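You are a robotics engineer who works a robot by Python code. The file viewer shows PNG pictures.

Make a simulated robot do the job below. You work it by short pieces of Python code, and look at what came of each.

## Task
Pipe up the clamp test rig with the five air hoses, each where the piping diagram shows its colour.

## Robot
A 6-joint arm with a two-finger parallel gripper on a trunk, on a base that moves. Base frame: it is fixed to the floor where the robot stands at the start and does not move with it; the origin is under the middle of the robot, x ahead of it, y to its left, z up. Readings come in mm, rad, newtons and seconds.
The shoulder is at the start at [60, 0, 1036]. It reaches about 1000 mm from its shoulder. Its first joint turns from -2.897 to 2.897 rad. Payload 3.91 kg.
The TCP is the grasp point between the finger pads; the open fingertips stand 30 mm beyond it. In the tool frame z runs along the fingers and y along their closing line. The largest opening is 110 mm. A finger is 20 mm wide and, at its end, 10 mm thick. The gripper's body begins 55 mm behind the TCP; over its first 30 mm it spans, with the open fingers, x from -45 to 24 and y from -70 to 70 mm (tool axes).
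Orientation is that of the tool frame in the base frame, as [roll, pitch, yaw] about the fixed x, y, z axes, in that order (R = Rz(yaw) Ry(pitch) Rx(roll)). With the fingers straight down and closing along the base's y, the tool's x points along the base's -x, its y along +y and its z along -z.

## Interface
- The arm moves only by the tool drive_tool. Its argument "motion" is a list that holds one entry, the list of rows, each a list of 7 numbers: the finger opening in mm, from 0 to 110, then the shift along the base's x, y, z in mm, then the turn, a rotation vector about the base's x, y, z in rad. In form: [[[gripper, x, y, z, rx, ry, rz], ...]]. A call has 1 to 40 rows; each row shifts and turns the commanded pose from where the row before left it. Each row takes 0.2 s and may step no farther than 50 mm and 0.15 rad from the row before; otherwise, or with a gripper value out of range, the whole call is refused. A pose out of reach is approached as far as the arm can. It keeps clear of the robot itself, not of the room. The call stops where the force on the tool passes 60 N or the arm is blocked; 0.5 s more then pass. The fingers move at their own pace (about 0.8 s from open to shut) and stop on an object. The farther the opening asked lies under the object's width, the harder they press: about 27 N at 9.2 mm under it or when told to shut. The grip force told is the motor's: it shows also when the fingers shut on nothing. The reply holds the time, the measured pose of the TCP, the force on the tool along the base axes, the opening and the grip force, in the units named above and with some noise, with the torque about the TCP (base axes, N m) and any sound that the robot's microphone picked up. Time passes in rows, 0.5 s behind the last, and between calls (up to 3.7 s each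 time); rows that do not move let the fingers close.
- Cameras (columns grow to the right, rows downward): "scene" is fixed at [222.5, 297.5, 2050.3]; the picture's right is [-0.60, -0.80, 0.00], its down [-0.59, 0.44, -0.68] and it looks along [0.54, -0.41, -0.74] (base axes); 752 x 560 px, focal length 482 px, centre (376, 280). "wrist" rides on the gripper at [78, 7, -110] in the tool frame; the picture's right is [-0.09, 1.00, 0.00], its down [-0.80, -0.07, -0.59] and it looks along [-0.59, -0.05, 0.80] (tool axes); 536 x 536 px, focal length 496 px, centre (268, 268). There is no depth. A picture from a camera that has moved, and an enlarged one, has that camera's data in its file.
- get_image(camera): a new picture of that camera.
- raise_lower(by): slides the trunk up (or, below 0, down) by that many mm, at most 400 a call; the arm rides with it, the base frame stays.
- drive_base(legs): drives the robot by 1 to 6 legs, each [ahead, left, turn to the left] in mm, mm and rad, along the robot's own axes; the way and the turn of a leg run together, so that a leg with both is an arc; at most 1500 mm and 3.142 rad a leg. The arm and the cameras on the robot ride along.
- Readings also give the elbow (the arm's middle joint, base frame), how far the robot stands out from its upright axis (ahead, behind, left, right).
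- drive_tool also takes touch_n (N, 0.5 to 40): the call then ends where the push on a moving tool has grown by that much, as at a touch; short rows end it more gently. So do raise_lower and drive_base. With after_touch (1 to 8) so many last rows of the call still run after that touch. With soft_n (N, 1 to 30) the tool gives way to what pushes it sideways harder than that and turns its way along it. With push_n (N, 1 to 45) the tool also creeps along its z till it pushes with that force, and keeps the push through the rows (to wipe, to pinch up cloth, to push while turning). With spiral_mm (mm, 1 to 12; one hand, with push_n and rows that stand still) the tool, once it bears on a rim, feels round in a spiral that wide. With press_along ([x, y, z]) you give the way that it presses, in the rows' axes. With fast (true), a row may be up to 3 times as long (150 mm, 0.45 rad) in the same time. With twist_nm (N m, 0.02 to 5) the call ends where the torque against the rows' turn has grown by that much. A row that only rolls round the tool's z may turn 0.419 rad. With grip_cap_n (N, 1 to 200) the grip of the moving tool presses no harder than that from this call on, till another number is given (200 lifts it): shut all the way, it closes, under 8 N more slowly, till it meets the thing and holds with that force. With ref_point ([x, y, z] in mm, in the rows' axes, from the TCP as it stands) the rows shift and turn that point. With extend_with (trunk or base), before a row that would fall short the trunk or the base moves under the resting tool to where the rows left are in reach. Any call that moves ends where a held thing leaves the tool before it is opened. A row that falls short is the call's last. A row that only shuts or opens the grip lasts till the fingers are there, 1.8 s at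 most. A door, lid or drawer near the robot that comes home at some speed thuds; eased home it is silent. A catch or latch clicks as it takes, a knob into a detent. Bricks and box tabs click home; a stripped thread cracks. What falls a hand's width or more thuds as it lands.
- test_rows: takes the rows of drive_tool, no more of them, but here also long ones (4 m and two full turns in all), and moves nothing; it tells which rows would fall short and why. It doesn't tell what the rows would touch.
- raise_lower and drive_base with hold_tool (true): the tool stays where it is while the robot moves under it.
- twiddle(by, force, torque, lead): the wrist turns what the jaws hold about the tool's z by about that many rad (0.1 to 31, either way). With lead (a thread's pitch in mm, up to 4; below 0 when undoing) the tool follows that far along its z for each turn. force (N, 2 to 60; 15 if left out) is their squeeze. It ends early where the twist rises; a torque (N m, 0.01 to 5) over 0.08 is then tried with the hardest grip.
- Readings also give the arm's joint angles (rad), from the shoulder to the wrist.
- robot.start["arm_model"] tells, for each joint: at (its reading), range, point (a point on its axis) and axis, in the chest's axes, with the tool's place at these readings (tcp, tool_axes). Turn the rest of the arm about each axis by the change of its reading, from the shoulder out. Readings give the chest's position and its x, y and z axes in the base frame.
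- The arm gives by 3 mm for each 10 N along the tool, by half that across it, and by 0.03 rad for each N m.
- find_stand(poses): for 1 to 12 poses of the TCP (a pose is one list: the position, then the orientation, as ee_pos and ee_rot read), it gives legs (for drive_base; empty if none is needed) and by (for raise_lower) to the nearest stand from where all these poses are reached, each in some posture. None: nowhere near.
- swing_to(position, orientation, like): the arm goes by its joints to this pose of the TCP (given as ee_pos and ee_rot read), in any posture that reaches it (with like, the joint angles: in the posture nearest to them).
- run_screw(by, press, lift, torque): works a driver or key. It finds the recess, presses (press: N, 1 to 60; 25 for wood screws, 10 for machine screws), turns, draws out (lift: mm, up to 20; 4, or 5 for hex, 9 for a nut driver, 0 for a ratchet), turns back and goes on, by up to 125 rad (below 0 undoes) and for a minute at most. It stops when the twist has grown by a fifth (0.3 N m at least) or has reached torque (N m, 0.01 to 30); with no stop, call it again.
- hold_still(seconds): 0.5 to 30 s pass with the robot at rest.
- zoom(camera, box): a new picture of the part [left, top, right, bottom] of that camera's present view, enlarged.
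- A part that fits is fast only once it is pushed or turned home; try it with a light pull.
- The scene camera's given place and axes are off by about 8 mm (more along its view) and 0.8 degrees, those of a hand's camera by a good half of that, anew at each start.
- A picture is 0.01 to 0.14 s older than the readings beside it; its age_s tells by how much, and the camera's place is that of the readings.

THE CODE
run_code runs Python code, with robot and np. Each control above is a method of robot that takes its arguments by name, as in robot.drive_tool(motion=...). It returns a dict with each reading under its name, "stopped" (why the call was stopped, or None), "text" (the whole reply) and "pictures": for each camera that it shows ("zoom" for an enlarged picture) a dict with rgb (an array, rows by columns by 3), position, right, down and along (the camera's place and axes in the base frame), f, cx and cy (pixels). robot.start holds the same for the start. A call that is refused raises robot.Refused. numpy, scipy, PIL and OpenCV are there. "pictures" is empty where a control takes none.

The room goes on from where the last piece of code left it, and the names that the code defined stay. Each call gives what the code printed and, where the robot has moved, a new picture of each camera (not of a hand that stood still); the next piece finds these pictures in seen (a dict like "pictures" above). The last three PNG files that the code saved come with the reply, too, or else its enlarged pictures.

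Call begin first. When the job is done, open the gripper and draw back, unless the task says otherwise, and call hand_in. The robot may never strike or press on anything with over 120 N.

Request:
begin()

```text
The code runs in /workdir/runs/start0.
clock: 0.0
ee_pos: [455.6, 211.3, 998.4]
ee_rot: [-3.139, 0.0, -3.14]
contact_force: [-1.2, 0.3, 0.8]
ft_torque: [0.0, 0.0, -0.01]
opening: 110.4
gripper_force: 0.1
joint angles: [-0.635, 0.504, 0.0, 1.623, 0.0, 1.016, 0.635]
elbow: [193.0, 100.0, 1437.5]
trunk travel left (down, up): [-451.0, 89.0]
robot x, y, heading: [4.2, 1.7, -0.005]
stands out: [506.0, 280.0, 320.0, 280.0]
chest position: [1.4, 1.2, 1035.1]
chest axes: [[1.0, 0.0, -0.0007], [0.0, 1.0, -0.0008], [0.0007, 0.0008, 1.0]]
at 0 s; pictures: scene, wrist
```

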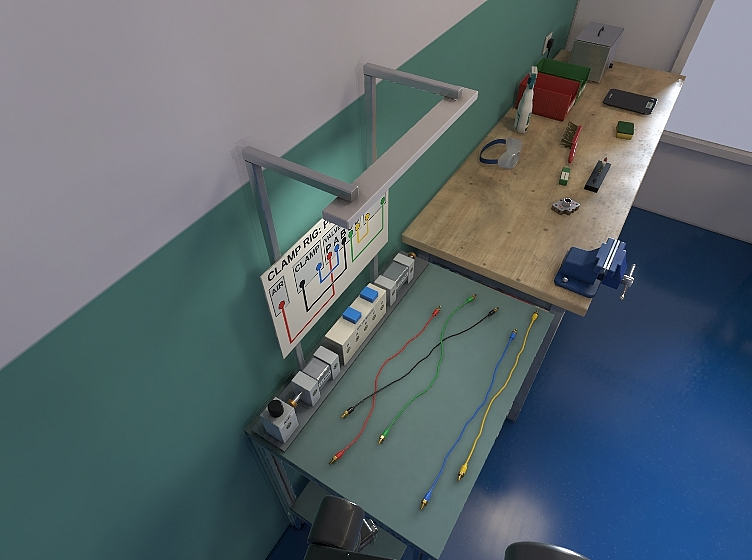

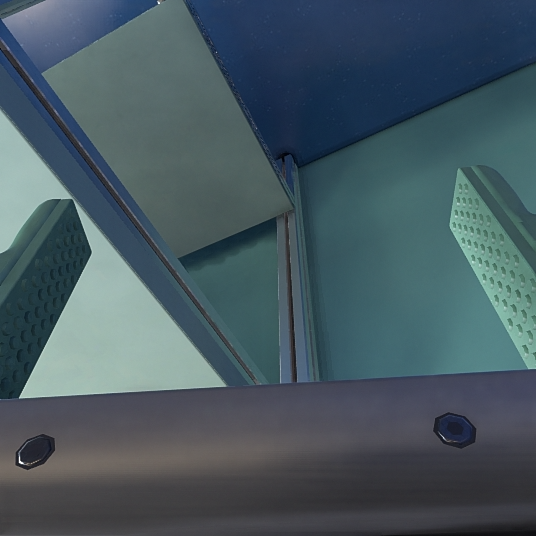

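```python
print(robot.start.keys())
print(robot.start['arm_model'])
for k,v in robot.start['pictures'].items():
    print(k,{a:b for a,b in v.items() if a!='rgb'})
r=robot.zoom(camera='scene',box=[250,180,410,370])
r=robot.zoom(camera='scene',box=[240,240,440,460])
r=robot.zoom(camera='scene',box=[310,280,560,530])
```

```text
dict_keys(['stopped', 'text', 'clock', 'ee_pos', 'ee_rot', 'contact_force', 'ft_torque', 'opening', 'gripper_force', 'joint angles', 'elbow', 'trunk travel left (down, up)', 'robot x, y, heading', 'stands out', 'chest position', 'chest axes', 'pictures', 'arm_model'])
{'at': [-0.63513, 0.50405, 0.0, 1.62246, 0.0, 1.01526, 0.63513], 'range': [[-2.86234, 2.86234], [-1.46608, 2.05949], [0.0, 0.0], [0.03491, 2.6529], [-2.86234, 2.86234], [-2.00713, 2.00713], [-3.00197, 3.00197]], 'point': [[59.4, -0.7, -179.8], [59.2, -0.8, 0.2], [109.3, 36.0, 113.2], [190.9, 96.1, 401.0], [248.5, 138.6, 297.8], [454.7, 209.7, 168.9], [454.7, 209.7, 98.9]], 'axis': [[0.0007, 0.0008, -1.0], [-0.5933, 0.805, 0.0002], [0.0, 0.0, 0.0], [-0.5933, 0.805, 0.0002], [0.6843, 0.5044, -0.5266], [-0.5933, 0.805, 0.0002], [0.0007, 0.0007, -1.0]], 'slides': [False, False, False, False, False, False, False], 'tcp': [454.8, 209.8, -36.1], 'tool_axes': [[-1.0, -0.0001, -0.0007], [-0.0001, 1.0, 0.0007], [0.0007, 0.0007, -1.0]]}
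scene {'position': array([ 222.5,  297.5, 2050.3]), 'right': array([-0.6028, -0.7979,  0.    ]), 'down': array([-0.5884,  0.4445, -0.6755]), 'along': array([ 0.539 , -0.4072, -0.7374]), 'f': 482.2, 'cx': 376.0, 'cy': 280.0, 'age_s': 0.043}
wrist {'position': array([ 377.8,  219.1, 1108.3]), 'right': array([ 0.0871,  0.9962, -0.0025]), 'down': array([ 0.8019, -0.0687,  0.5936]), 'along': array([ 0.5912, -0.0537, -0.8047]), 'f': 496.5, 'cx': 268.0, 'cy': 268.0, 'age_s': 0.045}
at 0 s; pictures: 002_zoom.png, 003_zoom.png, 004_zoom.png
```

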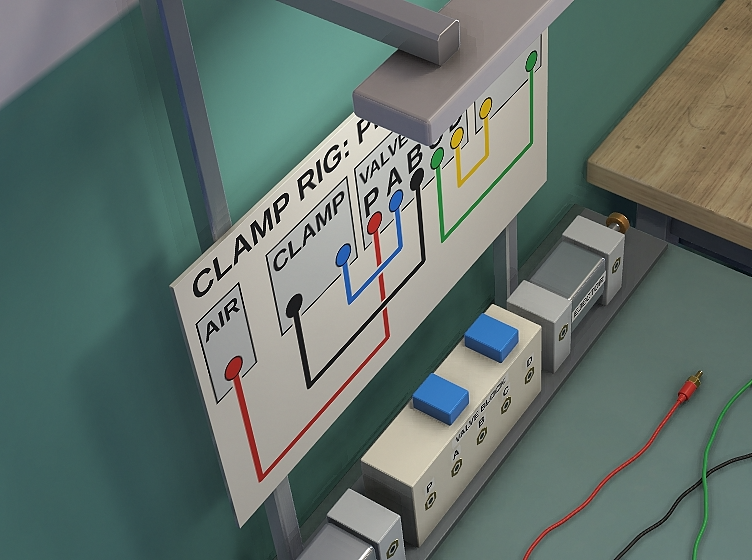

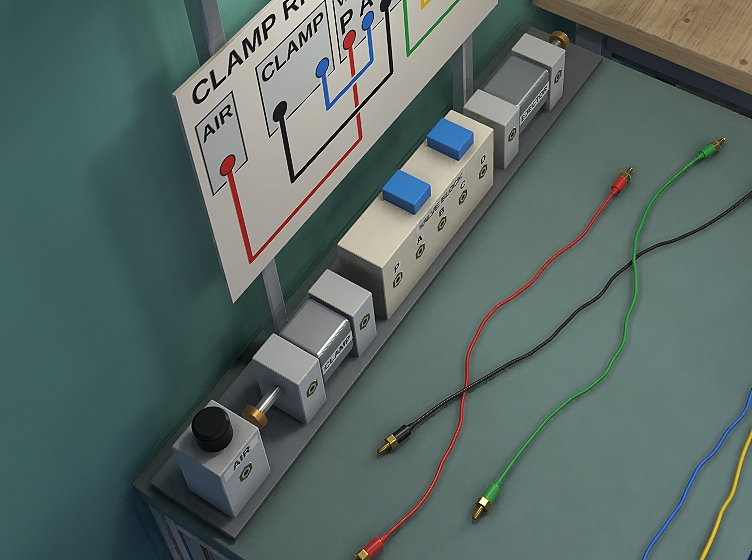

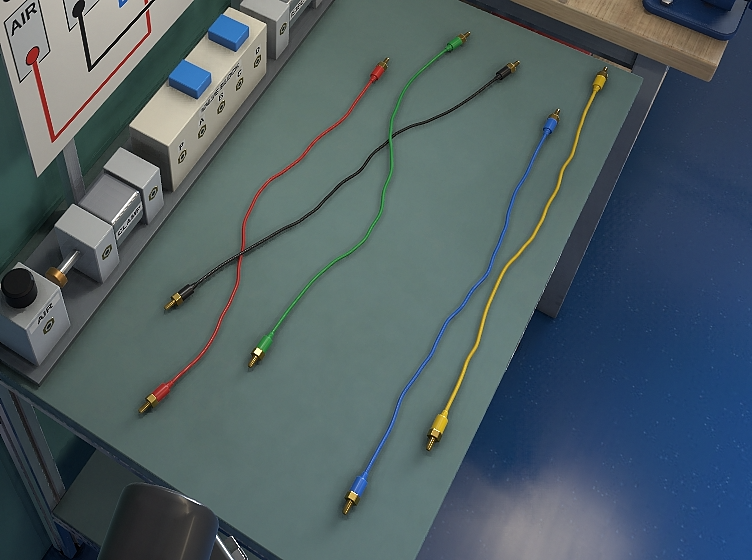

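```python
import numpy as np, cv2
from scipy.spatial.transform import Rotation as Rot
from PIL import Image
np.set_printoptions(precision=3,suppress=True,linewidth=160)
def ray(p,u,v):
    d=p['along']+p['right']*(u-p['cx'])/p['f']+p['down']*(v-p['cy'])/p['f']
    return np.array(p['position'],float),d/np.linalg.norm(d)
def onz(p,u,v,z):
    o,d=ray(p,u,v); return o+d*(z-o[2])/d[2]
def proj(p,X):
    d=np.array(X,float)-p['position']; a=d@p['along']
    return np.array([p['cx']+p['f']*(d@p['right'])/a,p['cy']+p['f']*(d@p['down'])/a])
def tri(obs):
    A=np.zeros((3,3));b=np.zeros(3)
    for p,u,v in obs:
        o,d=ray(p,u,v);M=np.eye(3)-np.outer(d,d);A+=M;b+=M@o
    X=np.linalg.solve(A,b)
    return X,[proj(p,X)-[u,v] for p,u,v in obs]
S0=robot.start['pictures']['scene']
for z in (750,850):
  print(z)
  for n,(u,v) in dict(c_backleft=(245,432),c_frontleft=(438,558),c_frontright=(553,313),c_backright=(412,251),air=(283,428),P=(346,351),D=(369,318),red0=(335,460),yel1=(535,313)).items():
    print(n,onz(S0,u,v,z))
print(onz(S0,297,527,0),onz(S0,515,420,0))
Image.fromarray(S0['rgb']).resize((1504,1120),Image.LANCZOS).save('a.png')
```

```text
750
c_backleft [930.282 228.653 750.   ]
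c_frontleft [363.588   4.947 750.   ]
c_frontright [ 682.904 -813.694  750.   ]
c_backright [1210.419 -623.459  750.   ]
air [875.815 136.625 750.   ]
P [ 983.645 -156.375  750.   ]
D [1047.088 -295.534  750.   ]
red0 [709.491  69.609 750.   ]
yel1 [ 720.242 -764.271  750.   ]
850
c_backleft [875.85  233.948 850.   ]
c_frontleft [352.737  27.446 850.   ]
c_frontright [ 647.497 -728.237  850.   ]
c_backright [1134.443 -552.632  850.   ]
air [825.572 148.997 850.   ]
P [ 925.108 -121.469  850.   ]
D [ 983.673 -249.927  850.   ]
red0 [672.039  87.135 850.   ]
yel1 [ 681.963 -682.615  850.   ]
[859.039 205.169   0.   ] [ 649.466 -818.553    0.   ]
at 0 s; pictures: a.png
```

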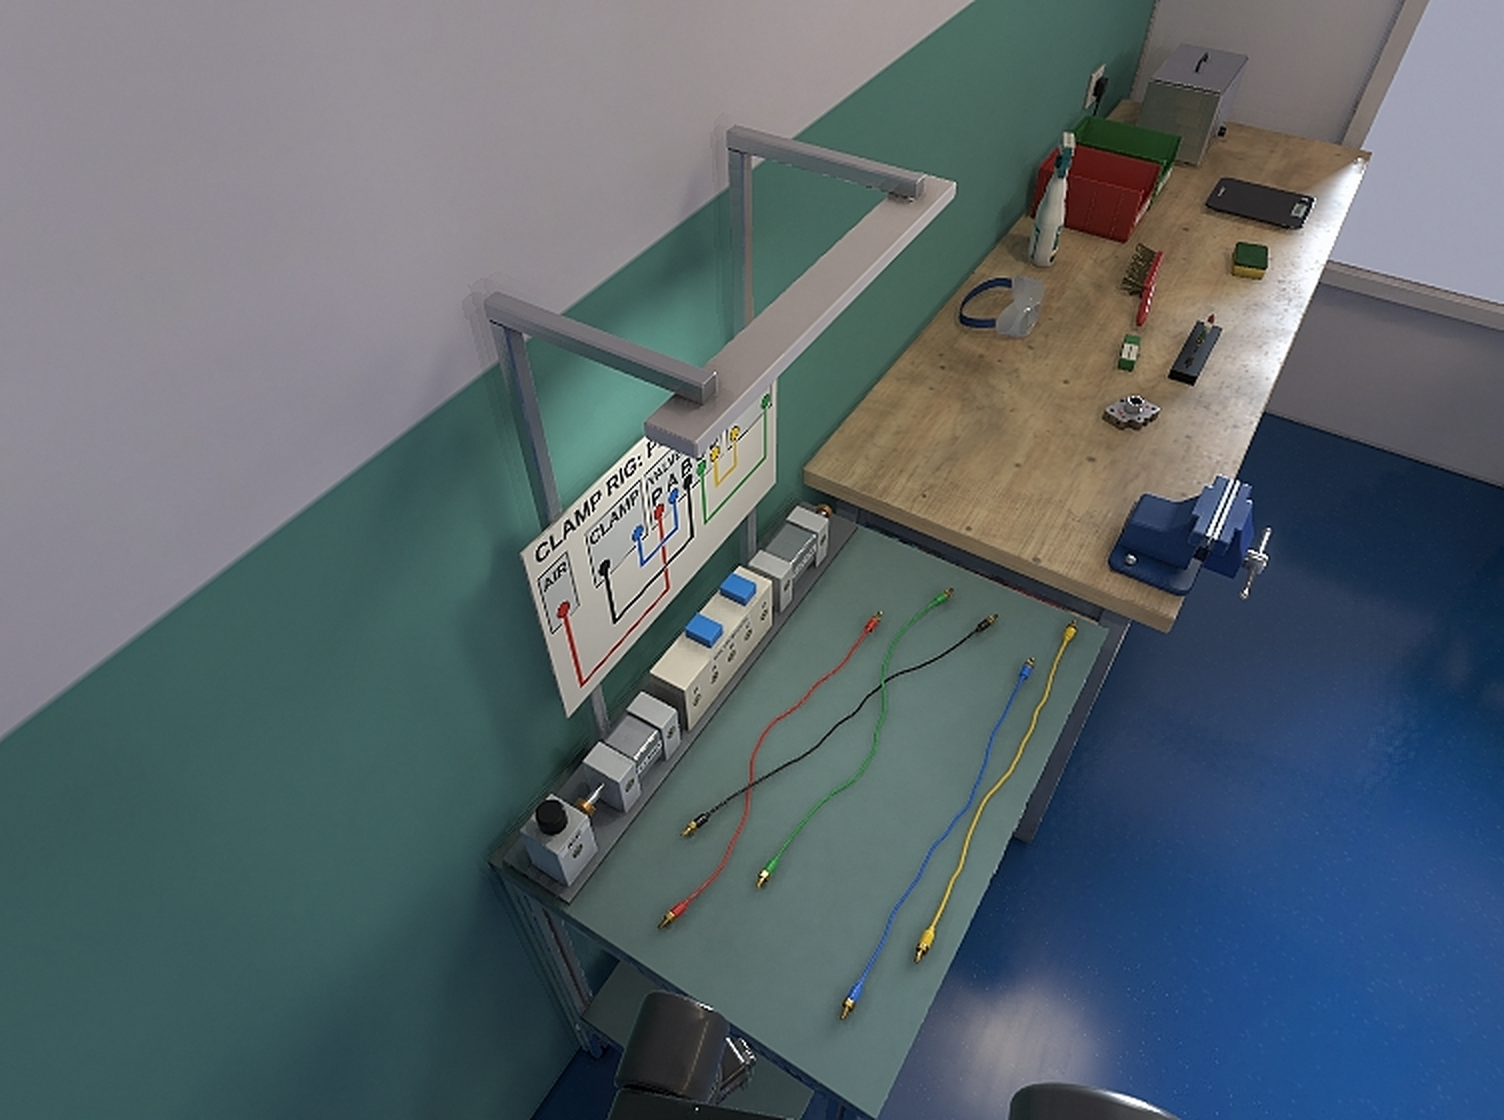

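```python
cur=dict(robot.start)
def upd(r):
    global cur
    for k in r:
        if k!='pictures': cur[k]=r[k]
    return r
def Rof(r=None):
    r=r or cur
    return Rot.from_euler('xyz',r['ee_rot']).as_matrix()
def Pof(r=None):
    r=r or cur
    return np.array(r['ee_pos'],float)
R0=np.diag([-1.,1,-1])
def Rz(a): return Rot.from_rotvec([0,0,a]).as_matrix()
def Ry(a): return Rot.from_rotvec([0,a,0]).as_matrix()
def Rx(a): return Rot.from_rotvec([a,0,0]).as_matrix()
def Rtool(yaw,tilt=0):
    # yaw: heading of -tool x ; tilt>0: fingers lean to point forward
    return Rz(yaw)@Ry(-tilt)@R0
G=110
def show(r):
    print('t',r['clock'],'pos',r['ee_pos'],'rot',r['ee_rot'],'F',r['contact_force'],'T',r['ft_torque'],'open',r['opening'],'gf',r['gripper_force'],'stop',r['stopped'])
def rows_to(p,R=None,g=None,step=40,astep=0.12,p0=None,Ra=None):
    p0=Pof() if p0 is None else p0
    Ra=Rof() if Ra is None else Ra
    d=np.array(p,float)-p0
    rv=np.zeros(3) if R is None else Rot.from_matrix(R@Ra.T).as_rotvec()
    n=int(max(1,np.ceil(np.linalg.norm(d)/step),np.ceil(np.linalg.norm(rv)/astep)))
    return [[float(G if g is None else g),*map(float,d/n),*map(float,rv/n)] for i in range(n)]
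def drive(rows,quiet=False,**kw):
    r=None
    for i in range(0,len(rows),40):
        r=upd(robot.drive_tool(motion=[rows[i:i+40]],**kw))
        if r['stopped']: break
    if not quiet: show(r)
    return r
def goto(p,R=None,g=None,step=40,astep=0.12,quiet=False,**kw):
    global G
    if g is not None: G=g
    return drive(rows_to(p,R,G,step,astep),quiet=quiet,**kw)
r=goto([455,211,1080],R0)
r=goto([480,-150,1080],Rtool(0.0,0.2))
print(r['text']); print(r['pictures'].keys())
```

```text
t 1.8 pos [452.9, 209.9, 1082.2] rot [-3.139, -0.002, -3.14] F [-0.5, 0.4, -0.4] T [0.0, 0.03, 0.0] open 110.4 gf 0.0 stop None
t 4.3 pos [481.1, -153.2, 1077.9] rot [3.134, 0.199, -3.137] F [0.3, 0.6, -0.7] T [-0.01, 0.01, -0.03] open 110.4 gf 0.1 stop None
clock: 4.3
ee_pos: [481.1, -153.2, 1077.9]
ee_rot: [3.134, 0.199, -3.137]
contact_force: [0.3, 0.6, -0.7]
ft_torque: [-0.01, 0.01, -0.03]
opening: 110.4
gripper_force: 0.1
joint angles: [0.225, 0.318, 0.0, 1.621, 0.061, 1.007, -0.253]
elbow: [144.6, -17.7, 1461.6]
joints allow a turn about the tool's z of: [3.142, -2.618]
trunk travel left (down, up): [-451.0, 89.0]
robot x, y, heading: [4.2, 1.7, -0.005]
stands out: [513.0, 280.0, 280.0, 280.0]
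chest position: [0.8, 0.4, 1037.0]
chest axes: [[1.0, 0.0001, -0.0006], [-0.0001, 1.0, 0.0004], [0.0006, -0.0004, 1.0]]
dict_keys([])
at 4 s; pictures: scene, wrist
```

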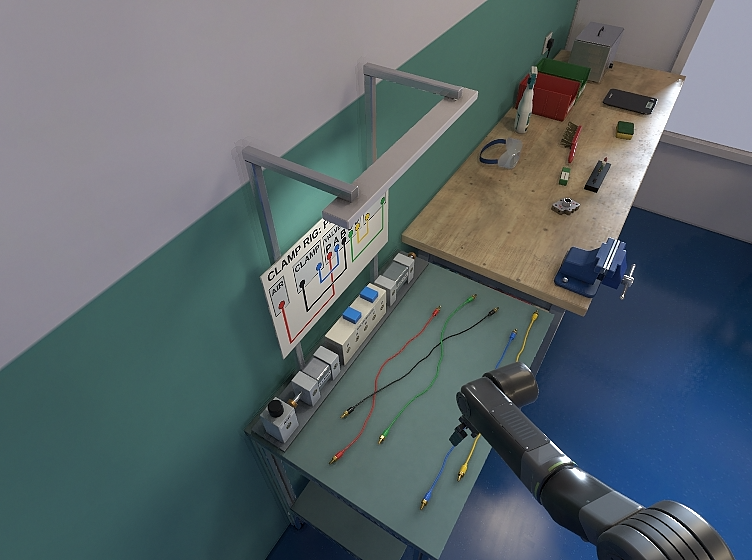

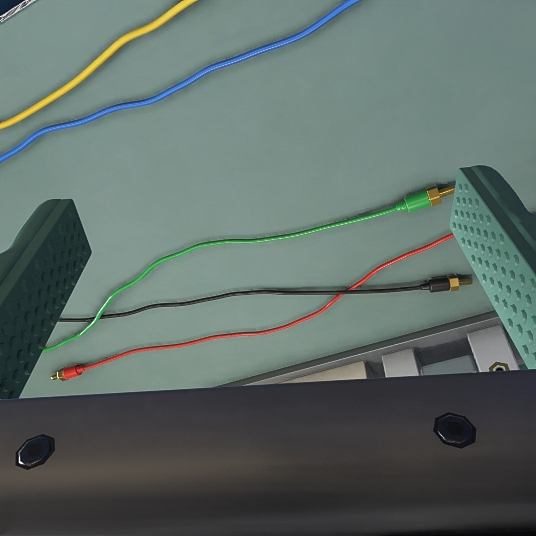

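```python
W=seen['wrist'];S=seen['scene']
print(tri([(W,60,375),(S,438,310)]))
print(tri([(W,454,284),(S,345.5,414)]))
print(tri([(W,434,196),(S,382,438.5)]))
r=goto([520,-250,1100],Rtool(0.37,0.9))
```

```text
(array([ 861.369, -421.61 ,  878.532]), [array([-4.704,  1.304]), array([-1.399,  0.827])])
(array([745.42 ,   2.847, 879.588]), [array([-0.441,  0.515]), array([-0.035,  0.224])])
(array([634.851, -33.043, 880.782]), [array([ 0.201, -0.295]), array([ 0.002, -0.125])])
t 6.9 pos [522.6, -245.5, 1103.2] rot [3.132, 0.902, -2.787] F [0.0, 0.0, 0.4] T [0.01, 0.01, 0.0] open 110.4 gf 0.1 stop None
at 7 s; pictures: scene, wrist
```

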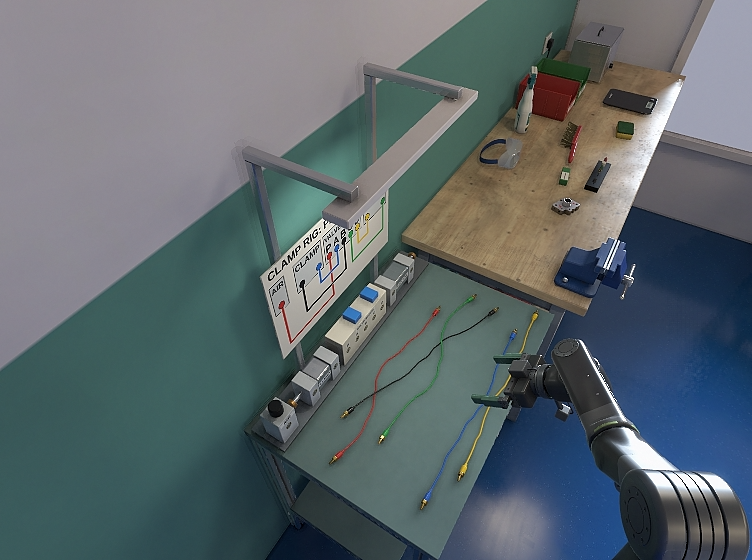

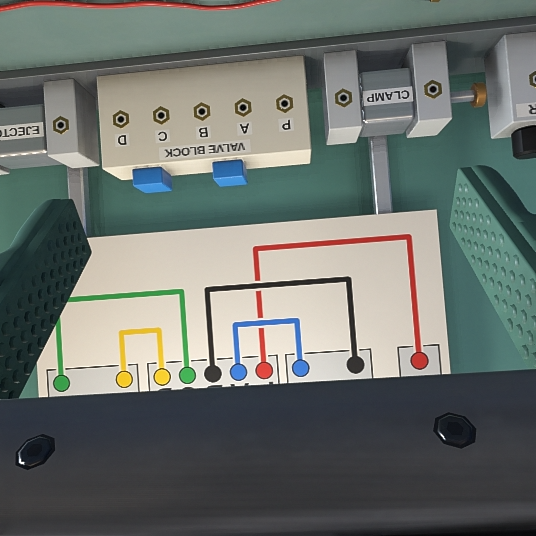

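```python
W1=seen['wrist'];S1=seen['scene']
r=goto([520,-270,1180],Rtool(0.37,1.1))
def wimg(p,name,scale=2):
    im=Image.fromarray(p['rgb']).rotate(180)
    im.resize((im.width*scale,im.height*scale),Image.LANCZOS).save(name)
W2=robot.get_image(camera='wrist')['pictures']['wrist']
wimg(W2,'a.png')
```

```text
t 8.0 pos [518.3, -271.8, 1178.3] rot [3.138, 1.103, -2.777] F [0.4, 0.3, -0.2] T [0.0, 0.01, 0.03] open 110.4 gf 0.1 stop None
at 8 s; pictures: scene, wrist, a.png
```

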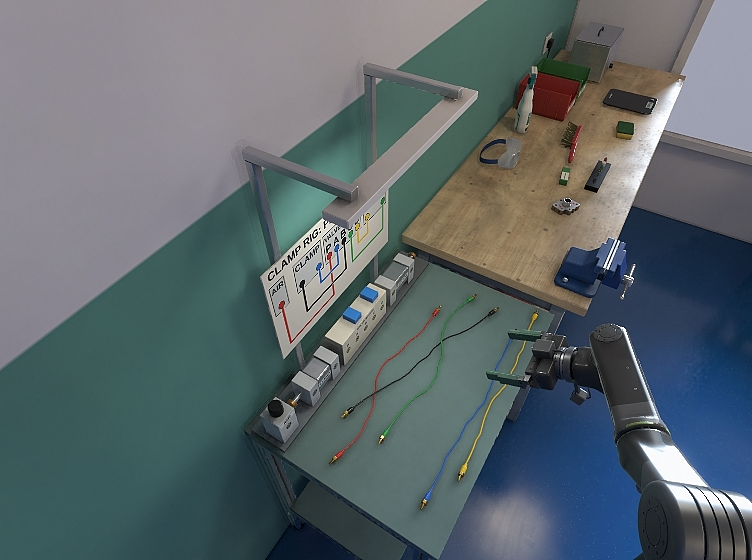

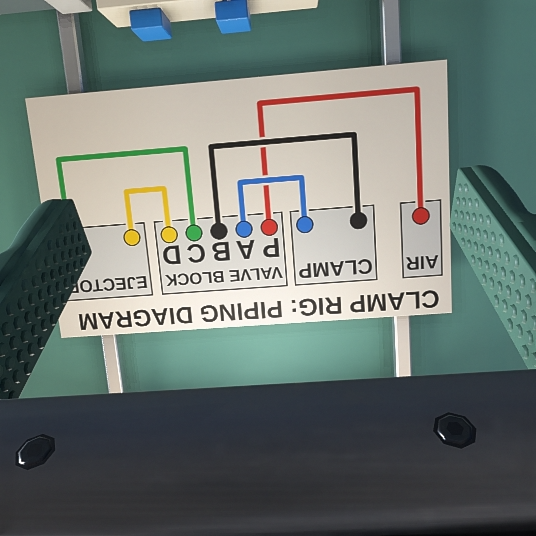

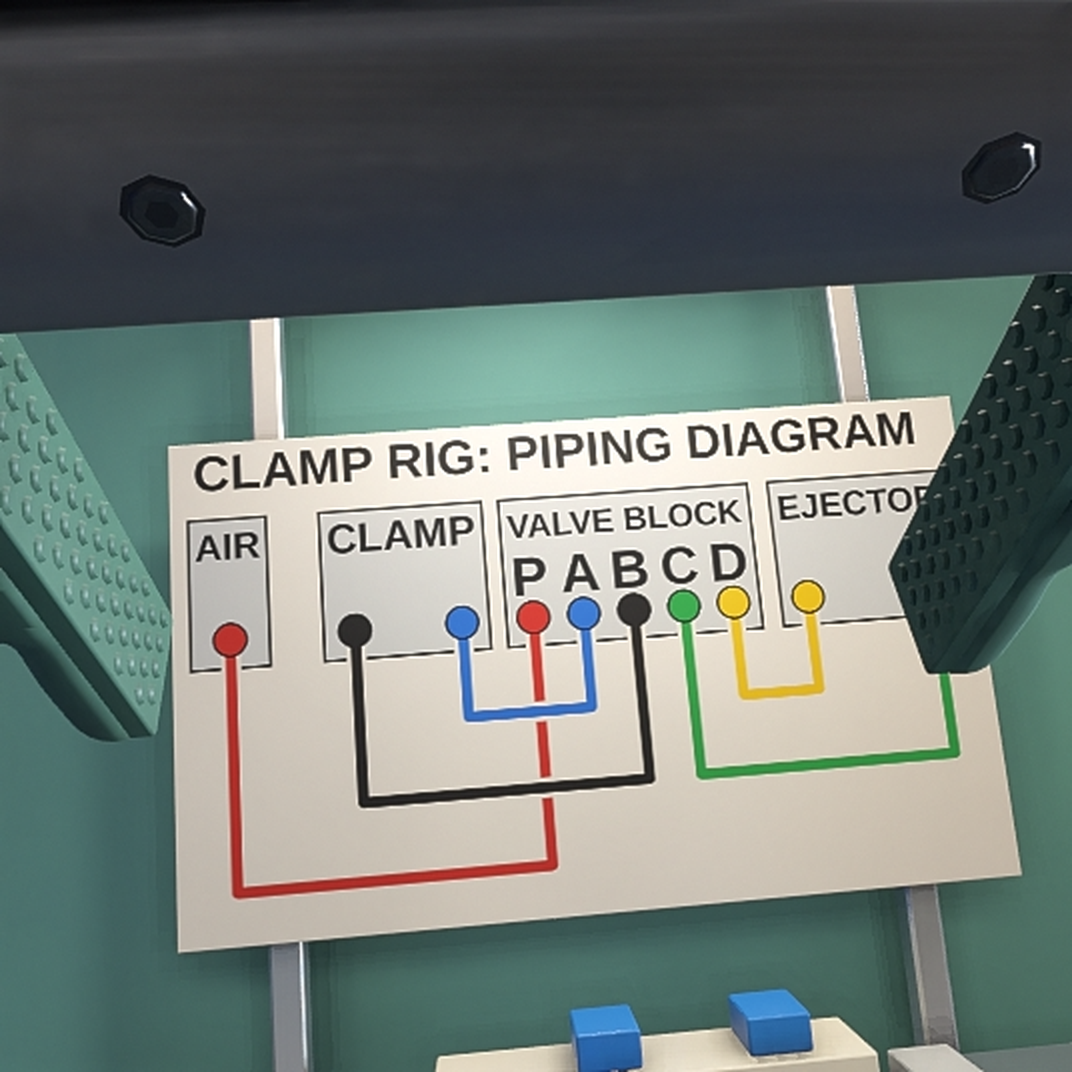

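```python
for n,w,s in [('P',(285,103),(696,699)),('A',(243,107),(714,676)),('B',(202,111),(732,654)),('C',(161,115),(748,632)),('D',(121,119),(763,611)),('cR',(343,97),(670,733)),('cL',(433,89),(629,786)),('eL',(61,124),(787,587))]:
    print(n,tri([(W1,*w),(S1,s[0]/2,s[1]/2)]))
for n,w,s in [('boardBL',(447,60),(283,358)),('boardTL',(452,313),(260,277))]:
    print(n,tri([(W2,*w),(S1,*s)]))
for n,(u,v) in dict(c_backleft=(245,432),c_frontleft=(438,558),c_frontright=(553,313),c_backright=(412,251),red0=(335,460),yel1=(535,313)).items():
    print(n,onz(S0,u,v,873))
# lamp: post top, on plane of board
a=0.37;U=np.array([np.cos(a),np.sin(a),0]);V=np.array([-np.sin(a),np.cos(a),0])
def onplane(p,u,v,n,c):
    o,d=ray(p,u,v); return o+d*(c-o@n)/(d@n)
b=tri([(W2,447,60),(S1,283,358)])[0]
t=onplane(S1,245,150,U,b@U+15);print('posttop',t,t@U,t@V)
for q in [(325,213),(348,222),(478,92)]:
    l=onz(S1,*q,t[2]-25);print(l,l@U,l@V)
print(b@U)
```

```text
P (array([ 882.271, -101.238,  919.344]), [array([-2.803,  2.366]), array([-0.376,  1.303])])
A (array([ 898.83 , -143.578,  919.515]), [array([-3.167,  2.635]), array([-0.51,  1.43])])
B (array([ 913.997, -185.891,  920.413]), [array([-3.794,  3.074]), array([-0.703,  1.64 ])])
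C (array([ 932.478, -228.052,  920.078]), [array([-4.395,  3.415]), array([-0.912,  1.8  ])])
D (array([ 951.42 , -269.821,  919.501]), [array([-4.917,  3.613]), array([-1.11 ,  1.884])])
cR (array([859.632, -42.909, 918.104]), [array([-1.841,  1.532]), array([-0.175,  0.865])])
cL (array([824.89 ,  44.344, 918.662]), [array([-1.364,  1.071]), array([-0.054,  0.631])])
eL (array([ 968.814, -330.824,  919.509]), [array([-3.59 ,  2.331]), array([-0.868,  1.182])])
boardBL (array([ 890.518,   82.479, 1035.57 ]), [array([-2.625,  2.114]), array([-0.19 ,  1.358])])
boardTL (array([ 892.602,   85.958, 1334.378]), [array([-1.016,  0.685]), array([-0.267,  0.67 ])])
c_backleft [863.331 235.166 873.   ]
c_frontleft [350.242  32.621 873.   ]
c_frontright [ 639.353 -708.582  873.   ]
c_backright [1116.968 -536.342  873.   ]
red0 [663.425  91.166 873.   ]
yel1 [ 673.159 -663.834  873.   ]
posttop [ 920.759   45.991 1600.177] 875.0795373271386 -290.0815701203185
[ 727.871   13.573 1575.177] 683.522098006838 -250.5548889710894
[ 689.388   -2.522 1575.177] 641.8232953466313 -251.64494816854724
[ 864.864 -453.5   1575.177] 642.3439640895206 -735.5583280326422
860.0795373271387
at 8 s; pictures: none, as the robot has not moved
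```

```python
r=goto([450,0,1180],Rtool(0,0.3))
r=upd(robot.drive_base(legs=[[-70,0,0],[0,0,0.375],[0,-520,0],[45,0,0]]))
print(r['text'])
```

```text
t 10.7 pos [448.7, 0.4, 1182.1] rot [-3.139, 0.298, -3.139] F [-0.6, -0.6, 0.0] T [0.04, -0.03, -0.02] open 110.4 gf 0.0 stop None
clock: 16.4
ee_pos: [578.1, -303.4, 1182.2]
ee_rot: [-3.137, 0.298, -2.768]
contact_force: [0.0, -0.2, 0.7]
ft_torque: [-0.02, -0.01, -0.01]
opening: 110.4
gripper_force: 0.0
joint angles: [-0.204, 0.047, 0.0, 1.649, -0.066, 1.154, 0.22]
elbow: [189.3, -460.8, 1468.9]
trunk travel left (down, up): [-451.0, 89.0]
robot x, y, heading: [157.3, -466.5, 0.374]
stands out: [475.0, 280.0, 280.0, 280.0]
chest position: [160.0, -466.5, 1035.8]
chest axes: [[0.932, 0.3626, -0.0004], [-0.3626, 0.932, 0.0], [0.0003, 0.0002, 1.0]]
at 16 s; pictures: scene, wrist
```

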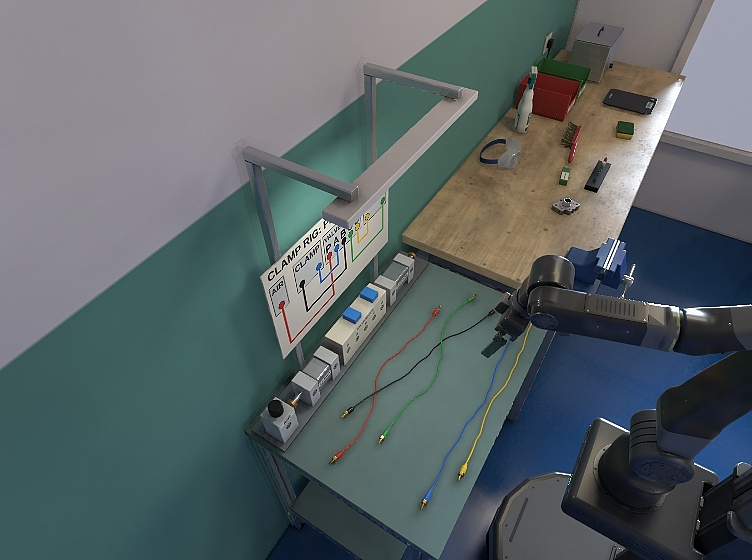

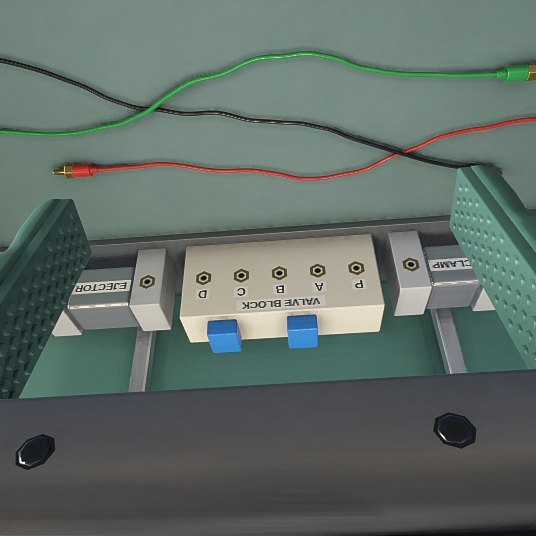

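```python
A0=0.37
def B(u,v,z): return U*u+V*v+np.array([0,0,z])
def T(p): p=np.array(p,float); return np.array([p@U,p@V,p[2]])
def snap(cam='wrist'):
    r=robot.get_image(camera=cam); upd(r); p=r['pictures'][cam]
    p['ee_pos']=np.array(cur['ee_pos']);p['ee_rot']=np.array(cur['ee_rot'])
    return p
r=goto(B(660,-510,985),Rtool(A0,0.5))
r=robot.get_image(camera='wrist');print(r.keys(), r['text'])
z=robot.zoom(camera='wrist',box=[168,130,368,330]);print(z.keys(),{k:v for k,v in z['pictures']['zoom'].items() if k!='rgb'})
```

```text
t 19.3 pos [798.7, -236.4, 983.2] rot [3.139, 0.499, -2.768] F [-0.5, -0.1, -0.4] T [-0.02, -0.02, 0.0] open 110.4 gf 0.0 stop None
dict_keys(['stopped', 'text', 'taken', 'pictures']) taken
dict_keys(['stopped', 'text', '2.68 times; it has an f, cx and cy of its own', 'pictures']) {'position': array([ 684.1, -274.5, 1042.7]), 'right': array([-0.29 ,  0.956,  0.047]), 'down': array([0.418, 0.083, 0.905]), 'along': array([ 0.861,  0.282, -0.424]), 'f': 1330.5, 'cx': 268.0, 'cy': 369.8, 'age_s': 0.034}
at 19 s; pictures: scene, wrist, 018_zoom.png
```

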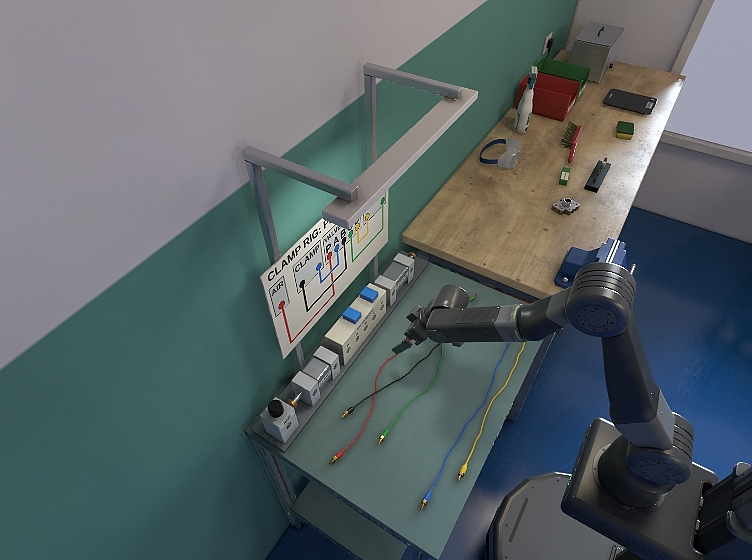

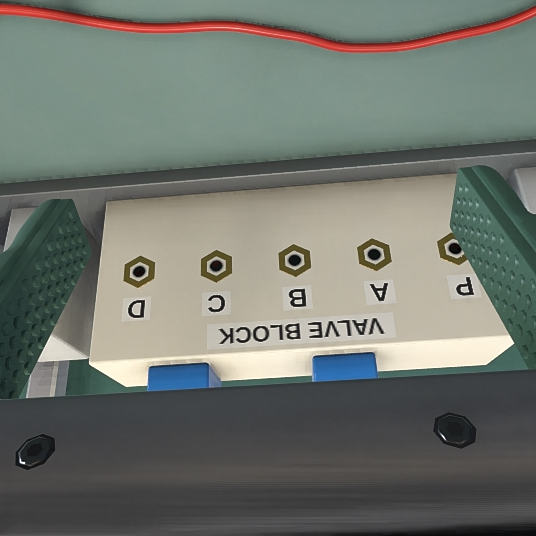

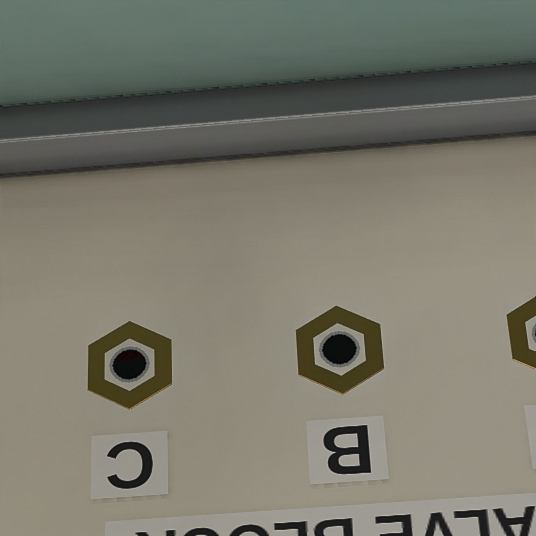

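```python
def snap(cam='wrist'):
    return robot.get_image(camera=cam)['pictures'][cam]
for i in range(4):
    p=snap(); print(p['position'],p['along'],p['right'])
for i in range(4):
    r=upd(robot.hold_still(seconds=0.5)); print(r['ee_pos'],r['ee_rot'],r['joint angles'])
p=snap()
Rt=Rof();print(Rt.T@(p['position']-Pof()),Rt.T@p['right'],Rt.T@p['down'],Rt.T@p['along'])
```

```text
[ 684.1 -274.5 1042.7] [ 0.861  0.282 -0.424] [-0.29   0.956  0.047]
[ 684.1 -274.5 1042.7] [ 0.861  0.282 -0.424] [-0.29   0.956  0.047]
[ 684.1 -274.5 1042.7] [ 0.861  0.282 -0.424] [-0.29   0.956  0.047]
[ 684.1 -274.5 1042.7] [ 0.861  0.282 -0.424] [-0.29   0.956  0.047]
[798.9, -236.3, 983.1] [3.138, 0.497, -2.769] [-0.089, 0.7, 0.0, 1.449, -0.082, 0.497, 0.15]
[798.8, -236.3, 983.1] [3.138, 0.497, -2.769] [-0.089, 0.7, 0.0, 1.449, -0.082, 0.497, 0.15]
[798.8, -236.3, 983.1] [3.137, 0.5, -2.771] [-0.089, 0.7, 0.0, 1.449, -0.082, 0.497, 0.15]
[798.8, -236.3, 983.1] [3.137, 0.5, -2.771] [-0.089, 0.7, 0.0, 1.449, -0.082, 0.497, 0.15]
[  77.327    6.496 -110.015] [-0.089  0.996 -0.001] [-0.802 -0.072 -0.593] [-0.59  -0.052  0.805]
at 21 s; pictures: scene, wrist
```

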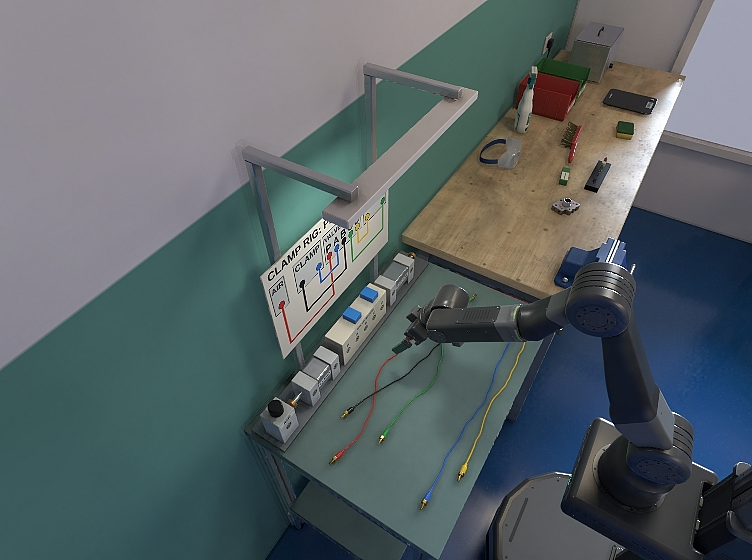

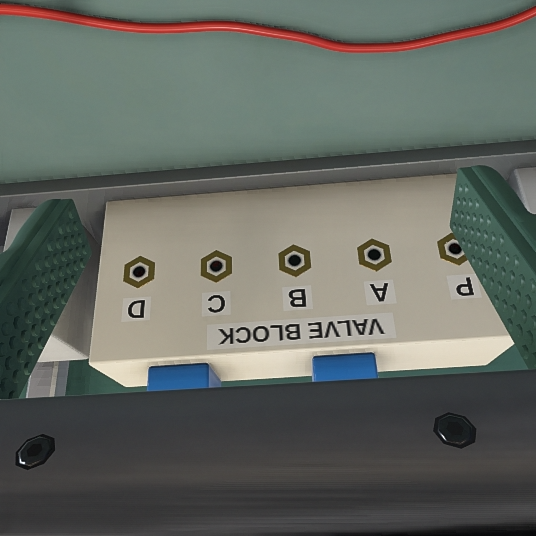

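```python
views=[]
def look(u,v,z,yaw,tilt,roll=0):
    R=Rz(A0+yaw)@Rx(roll)@Ry(-tilt)@R0
    r=goto(B(u,v,z),R,quiet=True)
    if r['stopped']: print('STOP',r['text'])
    upd(robot.hold_still(seconds=0.5))
    p=snap(); p['ee_pos']=Pof(); p['R']=Rof(); views.append(p)
    print(T(Pof())-[u,v,z], Rot.from_matrix(Rof()@R.T).as_rotvec())
    return p
for a in [(660,-510,985,0,0.5),(700,-500,960,0,0.4),(700,-480,990,0,0.1),(680,-560,970,0.5,0.4),(680,-430,970,-0.5,0.4),(660,-510,960,0,0.75),(680,-510,980,0,0.4,0.4),(680,-480,980,0,0.4,-0.4),
          (690,-380,970,0,0.4),(690,-280,970,0,0.4),(690,-190,970,0,0.4),(690,-160,970,0,0.15),(650,-250,980,0.4,0.5),(690,-620,970,0,0.4),(690,-720,970,0,0.4),(690,-740,980,0,0.15),(660,-650,980,-0.4,0.5)]:
    look(*a)
def sheet(ims,name,cols=4,size=400):
    n=len(ims);rows=(n+cols-1)//cols
    S=Image.new('RGB',(cols*size,rows*size))
    for i,im in enumerate(ims):
        S.paste(Image.fromarray(im).resize((size,size),Image.LANCZOS),((i%cols)*size,(i//cols)*size))
    S.save(name)
sheet([v['rgb'] for v in views],'a.png',5,320)
```

```text
[ 1.341 -1.356  0.8  ] [-0.003 -0.006  0.002]
[1.251 0.837 1.6  ] [ 0.     0.006 -0.001]
[-1.733 -0.308 -1.4  ] [ 0.001  0.002 -0.003]
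[ 0.708 -0.699  0.7  ] [-0.    -0.002 -0.   ]
[-0.33  -0.084 -0.3  ] [-0.006 -0.001  0.003]
[ 4.268 13.383  0.6  ] [-0.003  0.071 -0.085]
[-15.638  13.347 -19.4  ] [-0.268 -0.385 -0.143]
[-2.218  1.631  0.9  ] [ 0.003 -0.003 -0.   ]
[ 0.701 -0.626 -1.1  ] [-0.001 -0.    -0.001]
[ 0.161  0.299 -1.5  ] [-0.002  0.    -0.   ]
[-1.857  1.608  0.3  ] [-0.002  0.    -0.   ]
[-0.484  0.035  1.3  ] [-0.001  0.001 -0.   ]
[ 0.656 -2.687  1.   ] [0.004 0.    0.002]
[2.051 3.096 0.9  ] [-0.002  0.001 -0.001]
[ 1.413 -0.59  -0.2  ] [-0.002  0.001 -0.001]
[-0.904 -0.392  1.   ] [0.002 0.003 0.003]
[ 0.797 -0.474 -0.6  ] [-0.001 -0.003 -0.002]
at 54 s; pictures: scene, wrist, a.png
```

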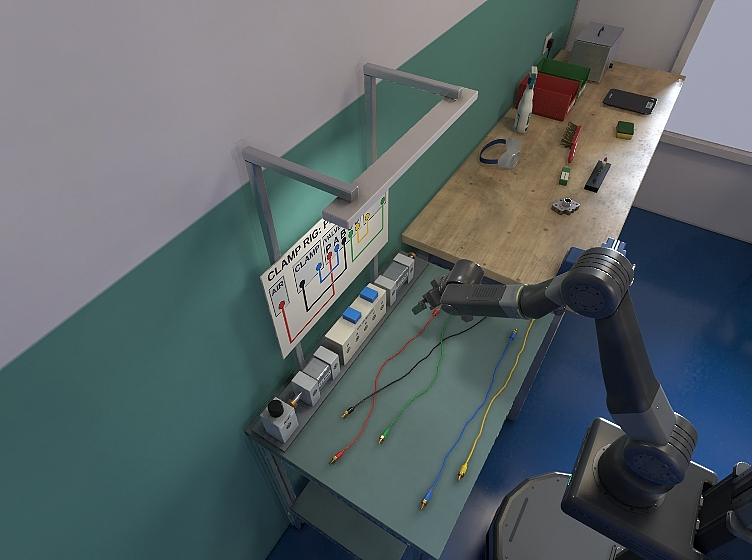

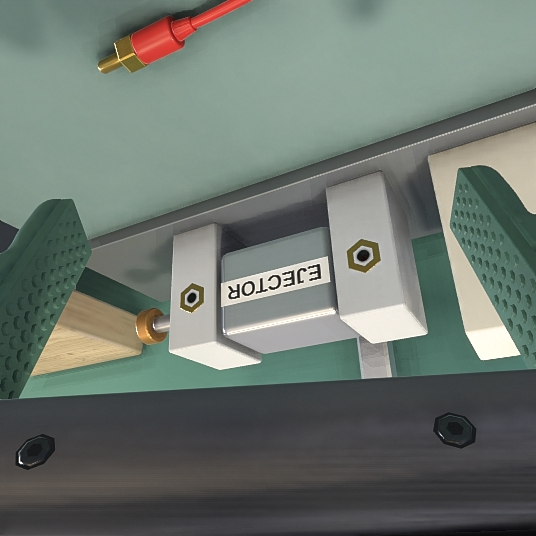

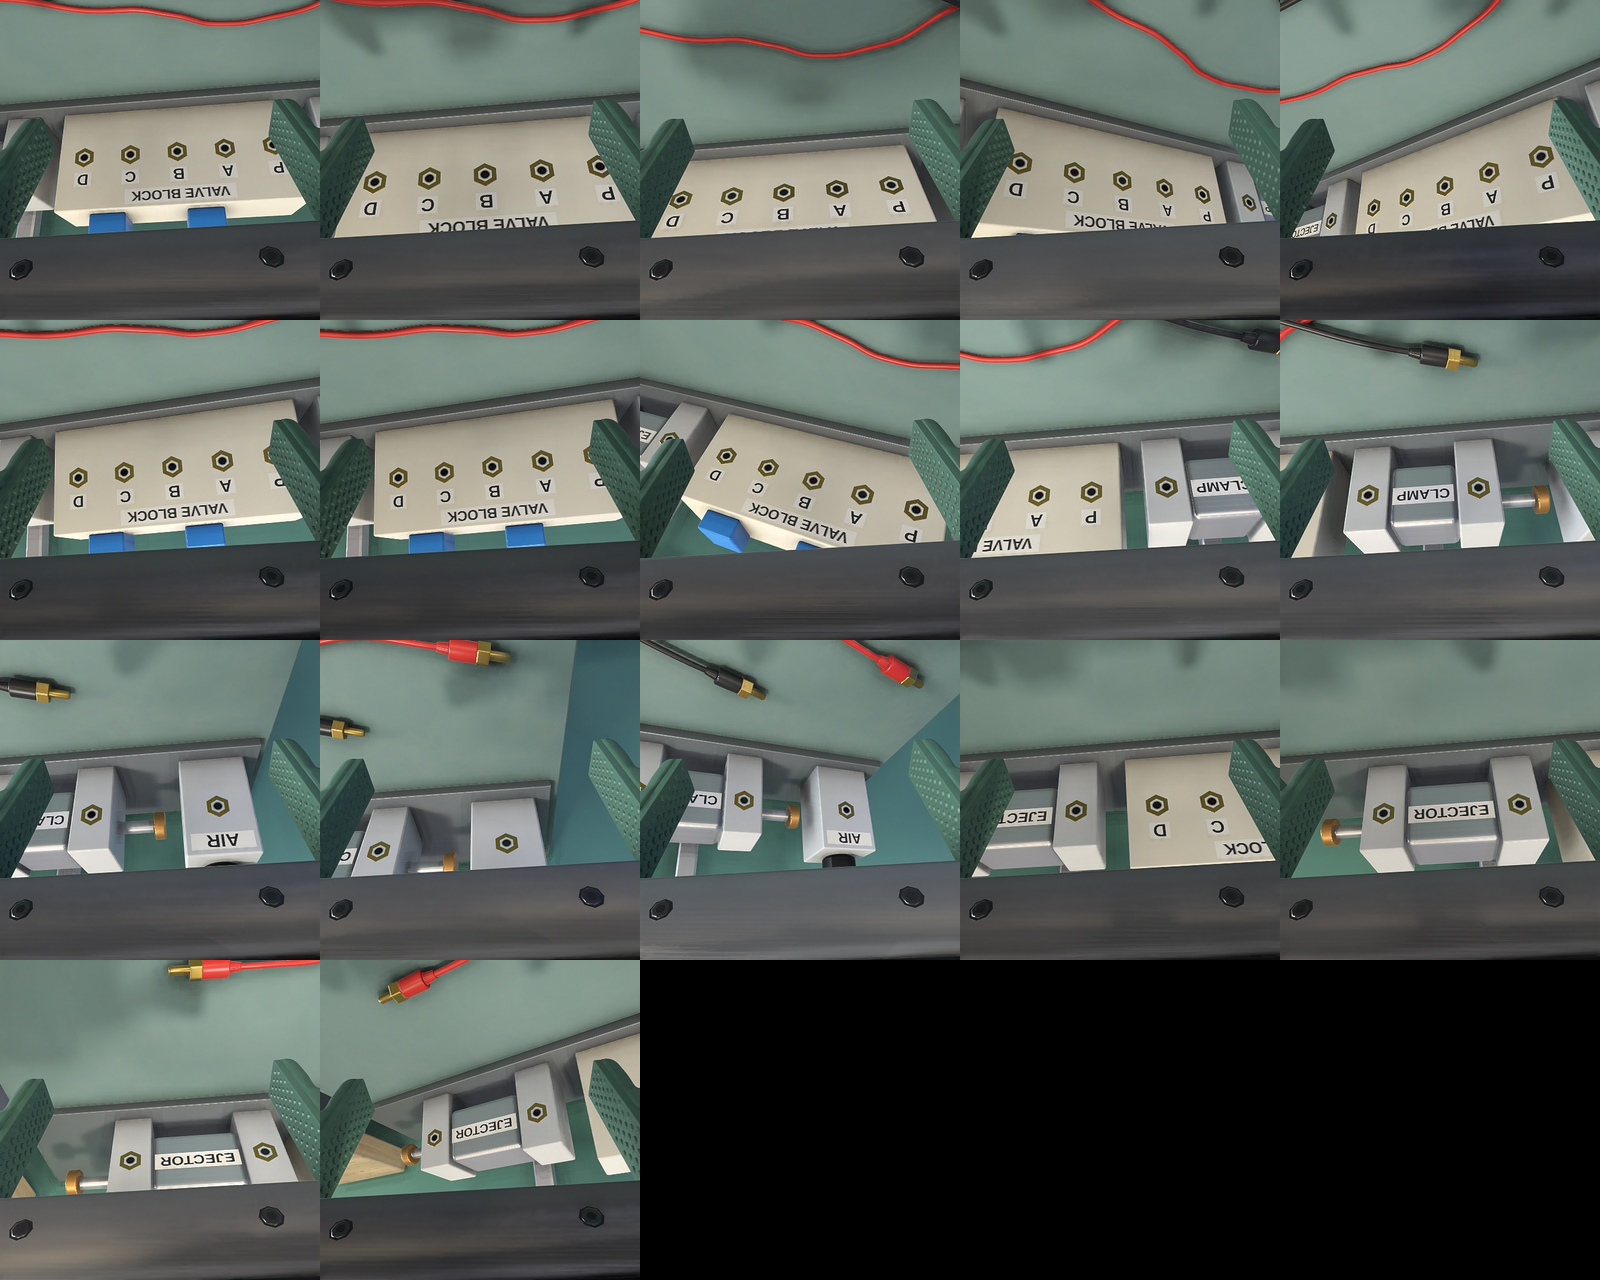

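```python
from scipy.optimize import least_squares
names=['AIR','cL','cR','P','A','B','C','D','eL','eR']
g0={'AIR':-140,'cL':-256,'cR':-351,'P':-413,'A':-458,'B':-504,'C':-549,'D':-595,'eL':-659,'eR':-754}
port0={n:B(787,g0[n],919) for n in names}
def hexes(rgb):
    f=cv2.GaussianBlur(rgb,(0,0),0.6).astype(float)
    r,g,b=f[...,0],f[...,1],f[...,2]
    s=((r+g)/2-b)/((r+g)/2+5)
    m=((s>0.36)&(r>g*0.95)&(r<g*1.35)).astype(np.uint8)
    cs,h=cv2.findContours(m,cv2.RETR_CCOMP,cv2.CHAIN_APPROX_NONE)
    out=[]
    if h is None: return out
    for c,hh in zip(cs,h[0]):
        if hh[3]==-1 and hh[2]!=-1 and cv2.contourArea(c)>200:
            hull=cv2.convexHull(c)
            if cv2.contourArea(c)/cv2.contourArea(hull)<0.9: continue
            M=cv2.moments(c); 
            out.append((M['m10']/M['m00']+0.5,M['m01']/M['m00']+0.5,M['m00']))
    return out
obs=[]
for i,p in enumerate(views):
    for (x,y,a) in hexes(p['rgb']):
        d={n:np.linalg.norm(proj(p,port0[n])-[x,y]) for n in names}
        n=min(d,key=d.get)
        if d[n]<35: obs.append((i,n,x,y))
        print(i,n,round(x,1),round(y,1),a,np.round(proj(p,port0[n])-[x,y],1))
```

```text
0 D 141.4 264.3 641.0 [-11.5  -4.2]
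0 C 218.4 259.1 649.0 [-8.1 -4.5]
0 B 296.9 253.9 661.5 [-6.6 -4.7]
0 A 376.7 248.5 687.5 [-3.3 -5.1]
1 D 92.0 305.6 910.5 [-12.9  -7.5]
1 C 183.3 299.2 936.5 [-8.7 -8. ]
1 B 276.5 292.7 966.0 [-6.5 -8.3]
1 A 371.7 286.0 994.0 [-2.2 -8.8]
2 D 68.4 334.8 655.0 [-13.8 -18.2]
2 C 153.9 328.9 684.5 [-10.6 -18.7]
2 B 241.2 322.9 696.5 [ -9.3 -19. ]
2 A 330.1 316.7 718.0 [ -5.9 -19.5]
2 P 420.9 310.5 740.0 [ -4.5 -19.8]
3 P 406.1 326.3 438.5 [12.  -9.3]
3 A 342.9 315.4 538.5 [ 11.3 -10. ]
3 B 271.7 303.0 661.5 [  8.9 -10.9]
3 C 191.6 289.3 810.5 [  7.4 -11.9]
3 D 101.1 273.9 955.5 [  2.4 -13.8]
4 D 157.2 348.3 371.5 [-17.8  -4. ]
4 C 212.6 331.3 479.0 [-17.4  -4.5]
4 B 276.2 312.1 606.0 [-17.8  -5.1]
4 A 350.4 289.3 784.0 [-16.9  -5.9]
4 P 437.7 262.6 1024.5 [-17.3  -6.6]
5 D 131.4 264.5 693.0 [-12.4  -0.3]
5 C 208.2 255.6 743.5 [-9.3 -0.9]
5 B 288.5 246.1 793.0 [-7.9 -1.1]
5 A 372.4 236.3 844.0 [-4.6 -1.7]
6 D 131.4 264.5 695.5 [-12.4  -0.3]
6 C 208.3 255.5 746.5 [-9.2 -0.9]
6 B 288.6 246.0 793.0 [-7.8 -1.1]
6 A 372.5 236.3 849.0 [-4.5 -1.7]
7 P 462.6 318.5 960.0 [ -7.5 -12.3]
7 A 372.7 292.9 836.0 [ -8.6 -12.3]
7 B 290.3 269.4 733.0 [-11.4 -12.7]
7 C 214.8 247.8 648.5 [-12.2 -12.6]
7 D 145.0 228.0 563.5 [-14.4 -13. ]
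8 A 132.7 294.4 813.0 [-8.3 -8.7]
8 P 220.2 288.5 836.5 [-6.2 -9. ]
8 cR 345.7 280.0 846.0 [-5.3 -9.2]
9 cR 147.3 293.9 797.0 [-11.3  -8.6]
9 cL 332.6 281.2 842.5 [-4.9 -9.1]
10 AIR 267.6 311.1 660.5 [112.  -42.2]
10 cL 153.3 293.1 778.5 [-6.9 -8. ]
10 AIR 364.9 278.7 828.5 [14.8 -9.8]
11 AIR 216.4 372.4 462.5 [108.4 -47.5]
11 cL 98.2 354.2 732.5 [ -8.4 -13.8]
11 AIR 312.6 340.8 794.5 [ 12.2 -15.9]
12 cL 174.1 269.0 658.0 [ 4.5 -4.9]
13 eL 194.6 286.3 824.0 [-2.1 -9.9]
13 D 330.1 277.0 879.5 [-6.7 -9.7]
13 C 421.9 270.9 910.5 [ -2.2 -10.1]
14 eR 173.5 291.0 821.0 [ 36.3 -12.3]
14 eL 401.4 275.5 881.0 [  4.  -10.1]
15 eR 218.5 336.3 718.0 [ 38.6 -20.2]
15 eL 444.2 321.7 765.0 [  6.  -18.6]
16 eR 192.1 298.2 426.0 [ 14.8 -10.2]
16 eL 363.5 256.0 704.0 [-9.  -5.1]
at 54 s; pictures: none, as the robot has not moved
```

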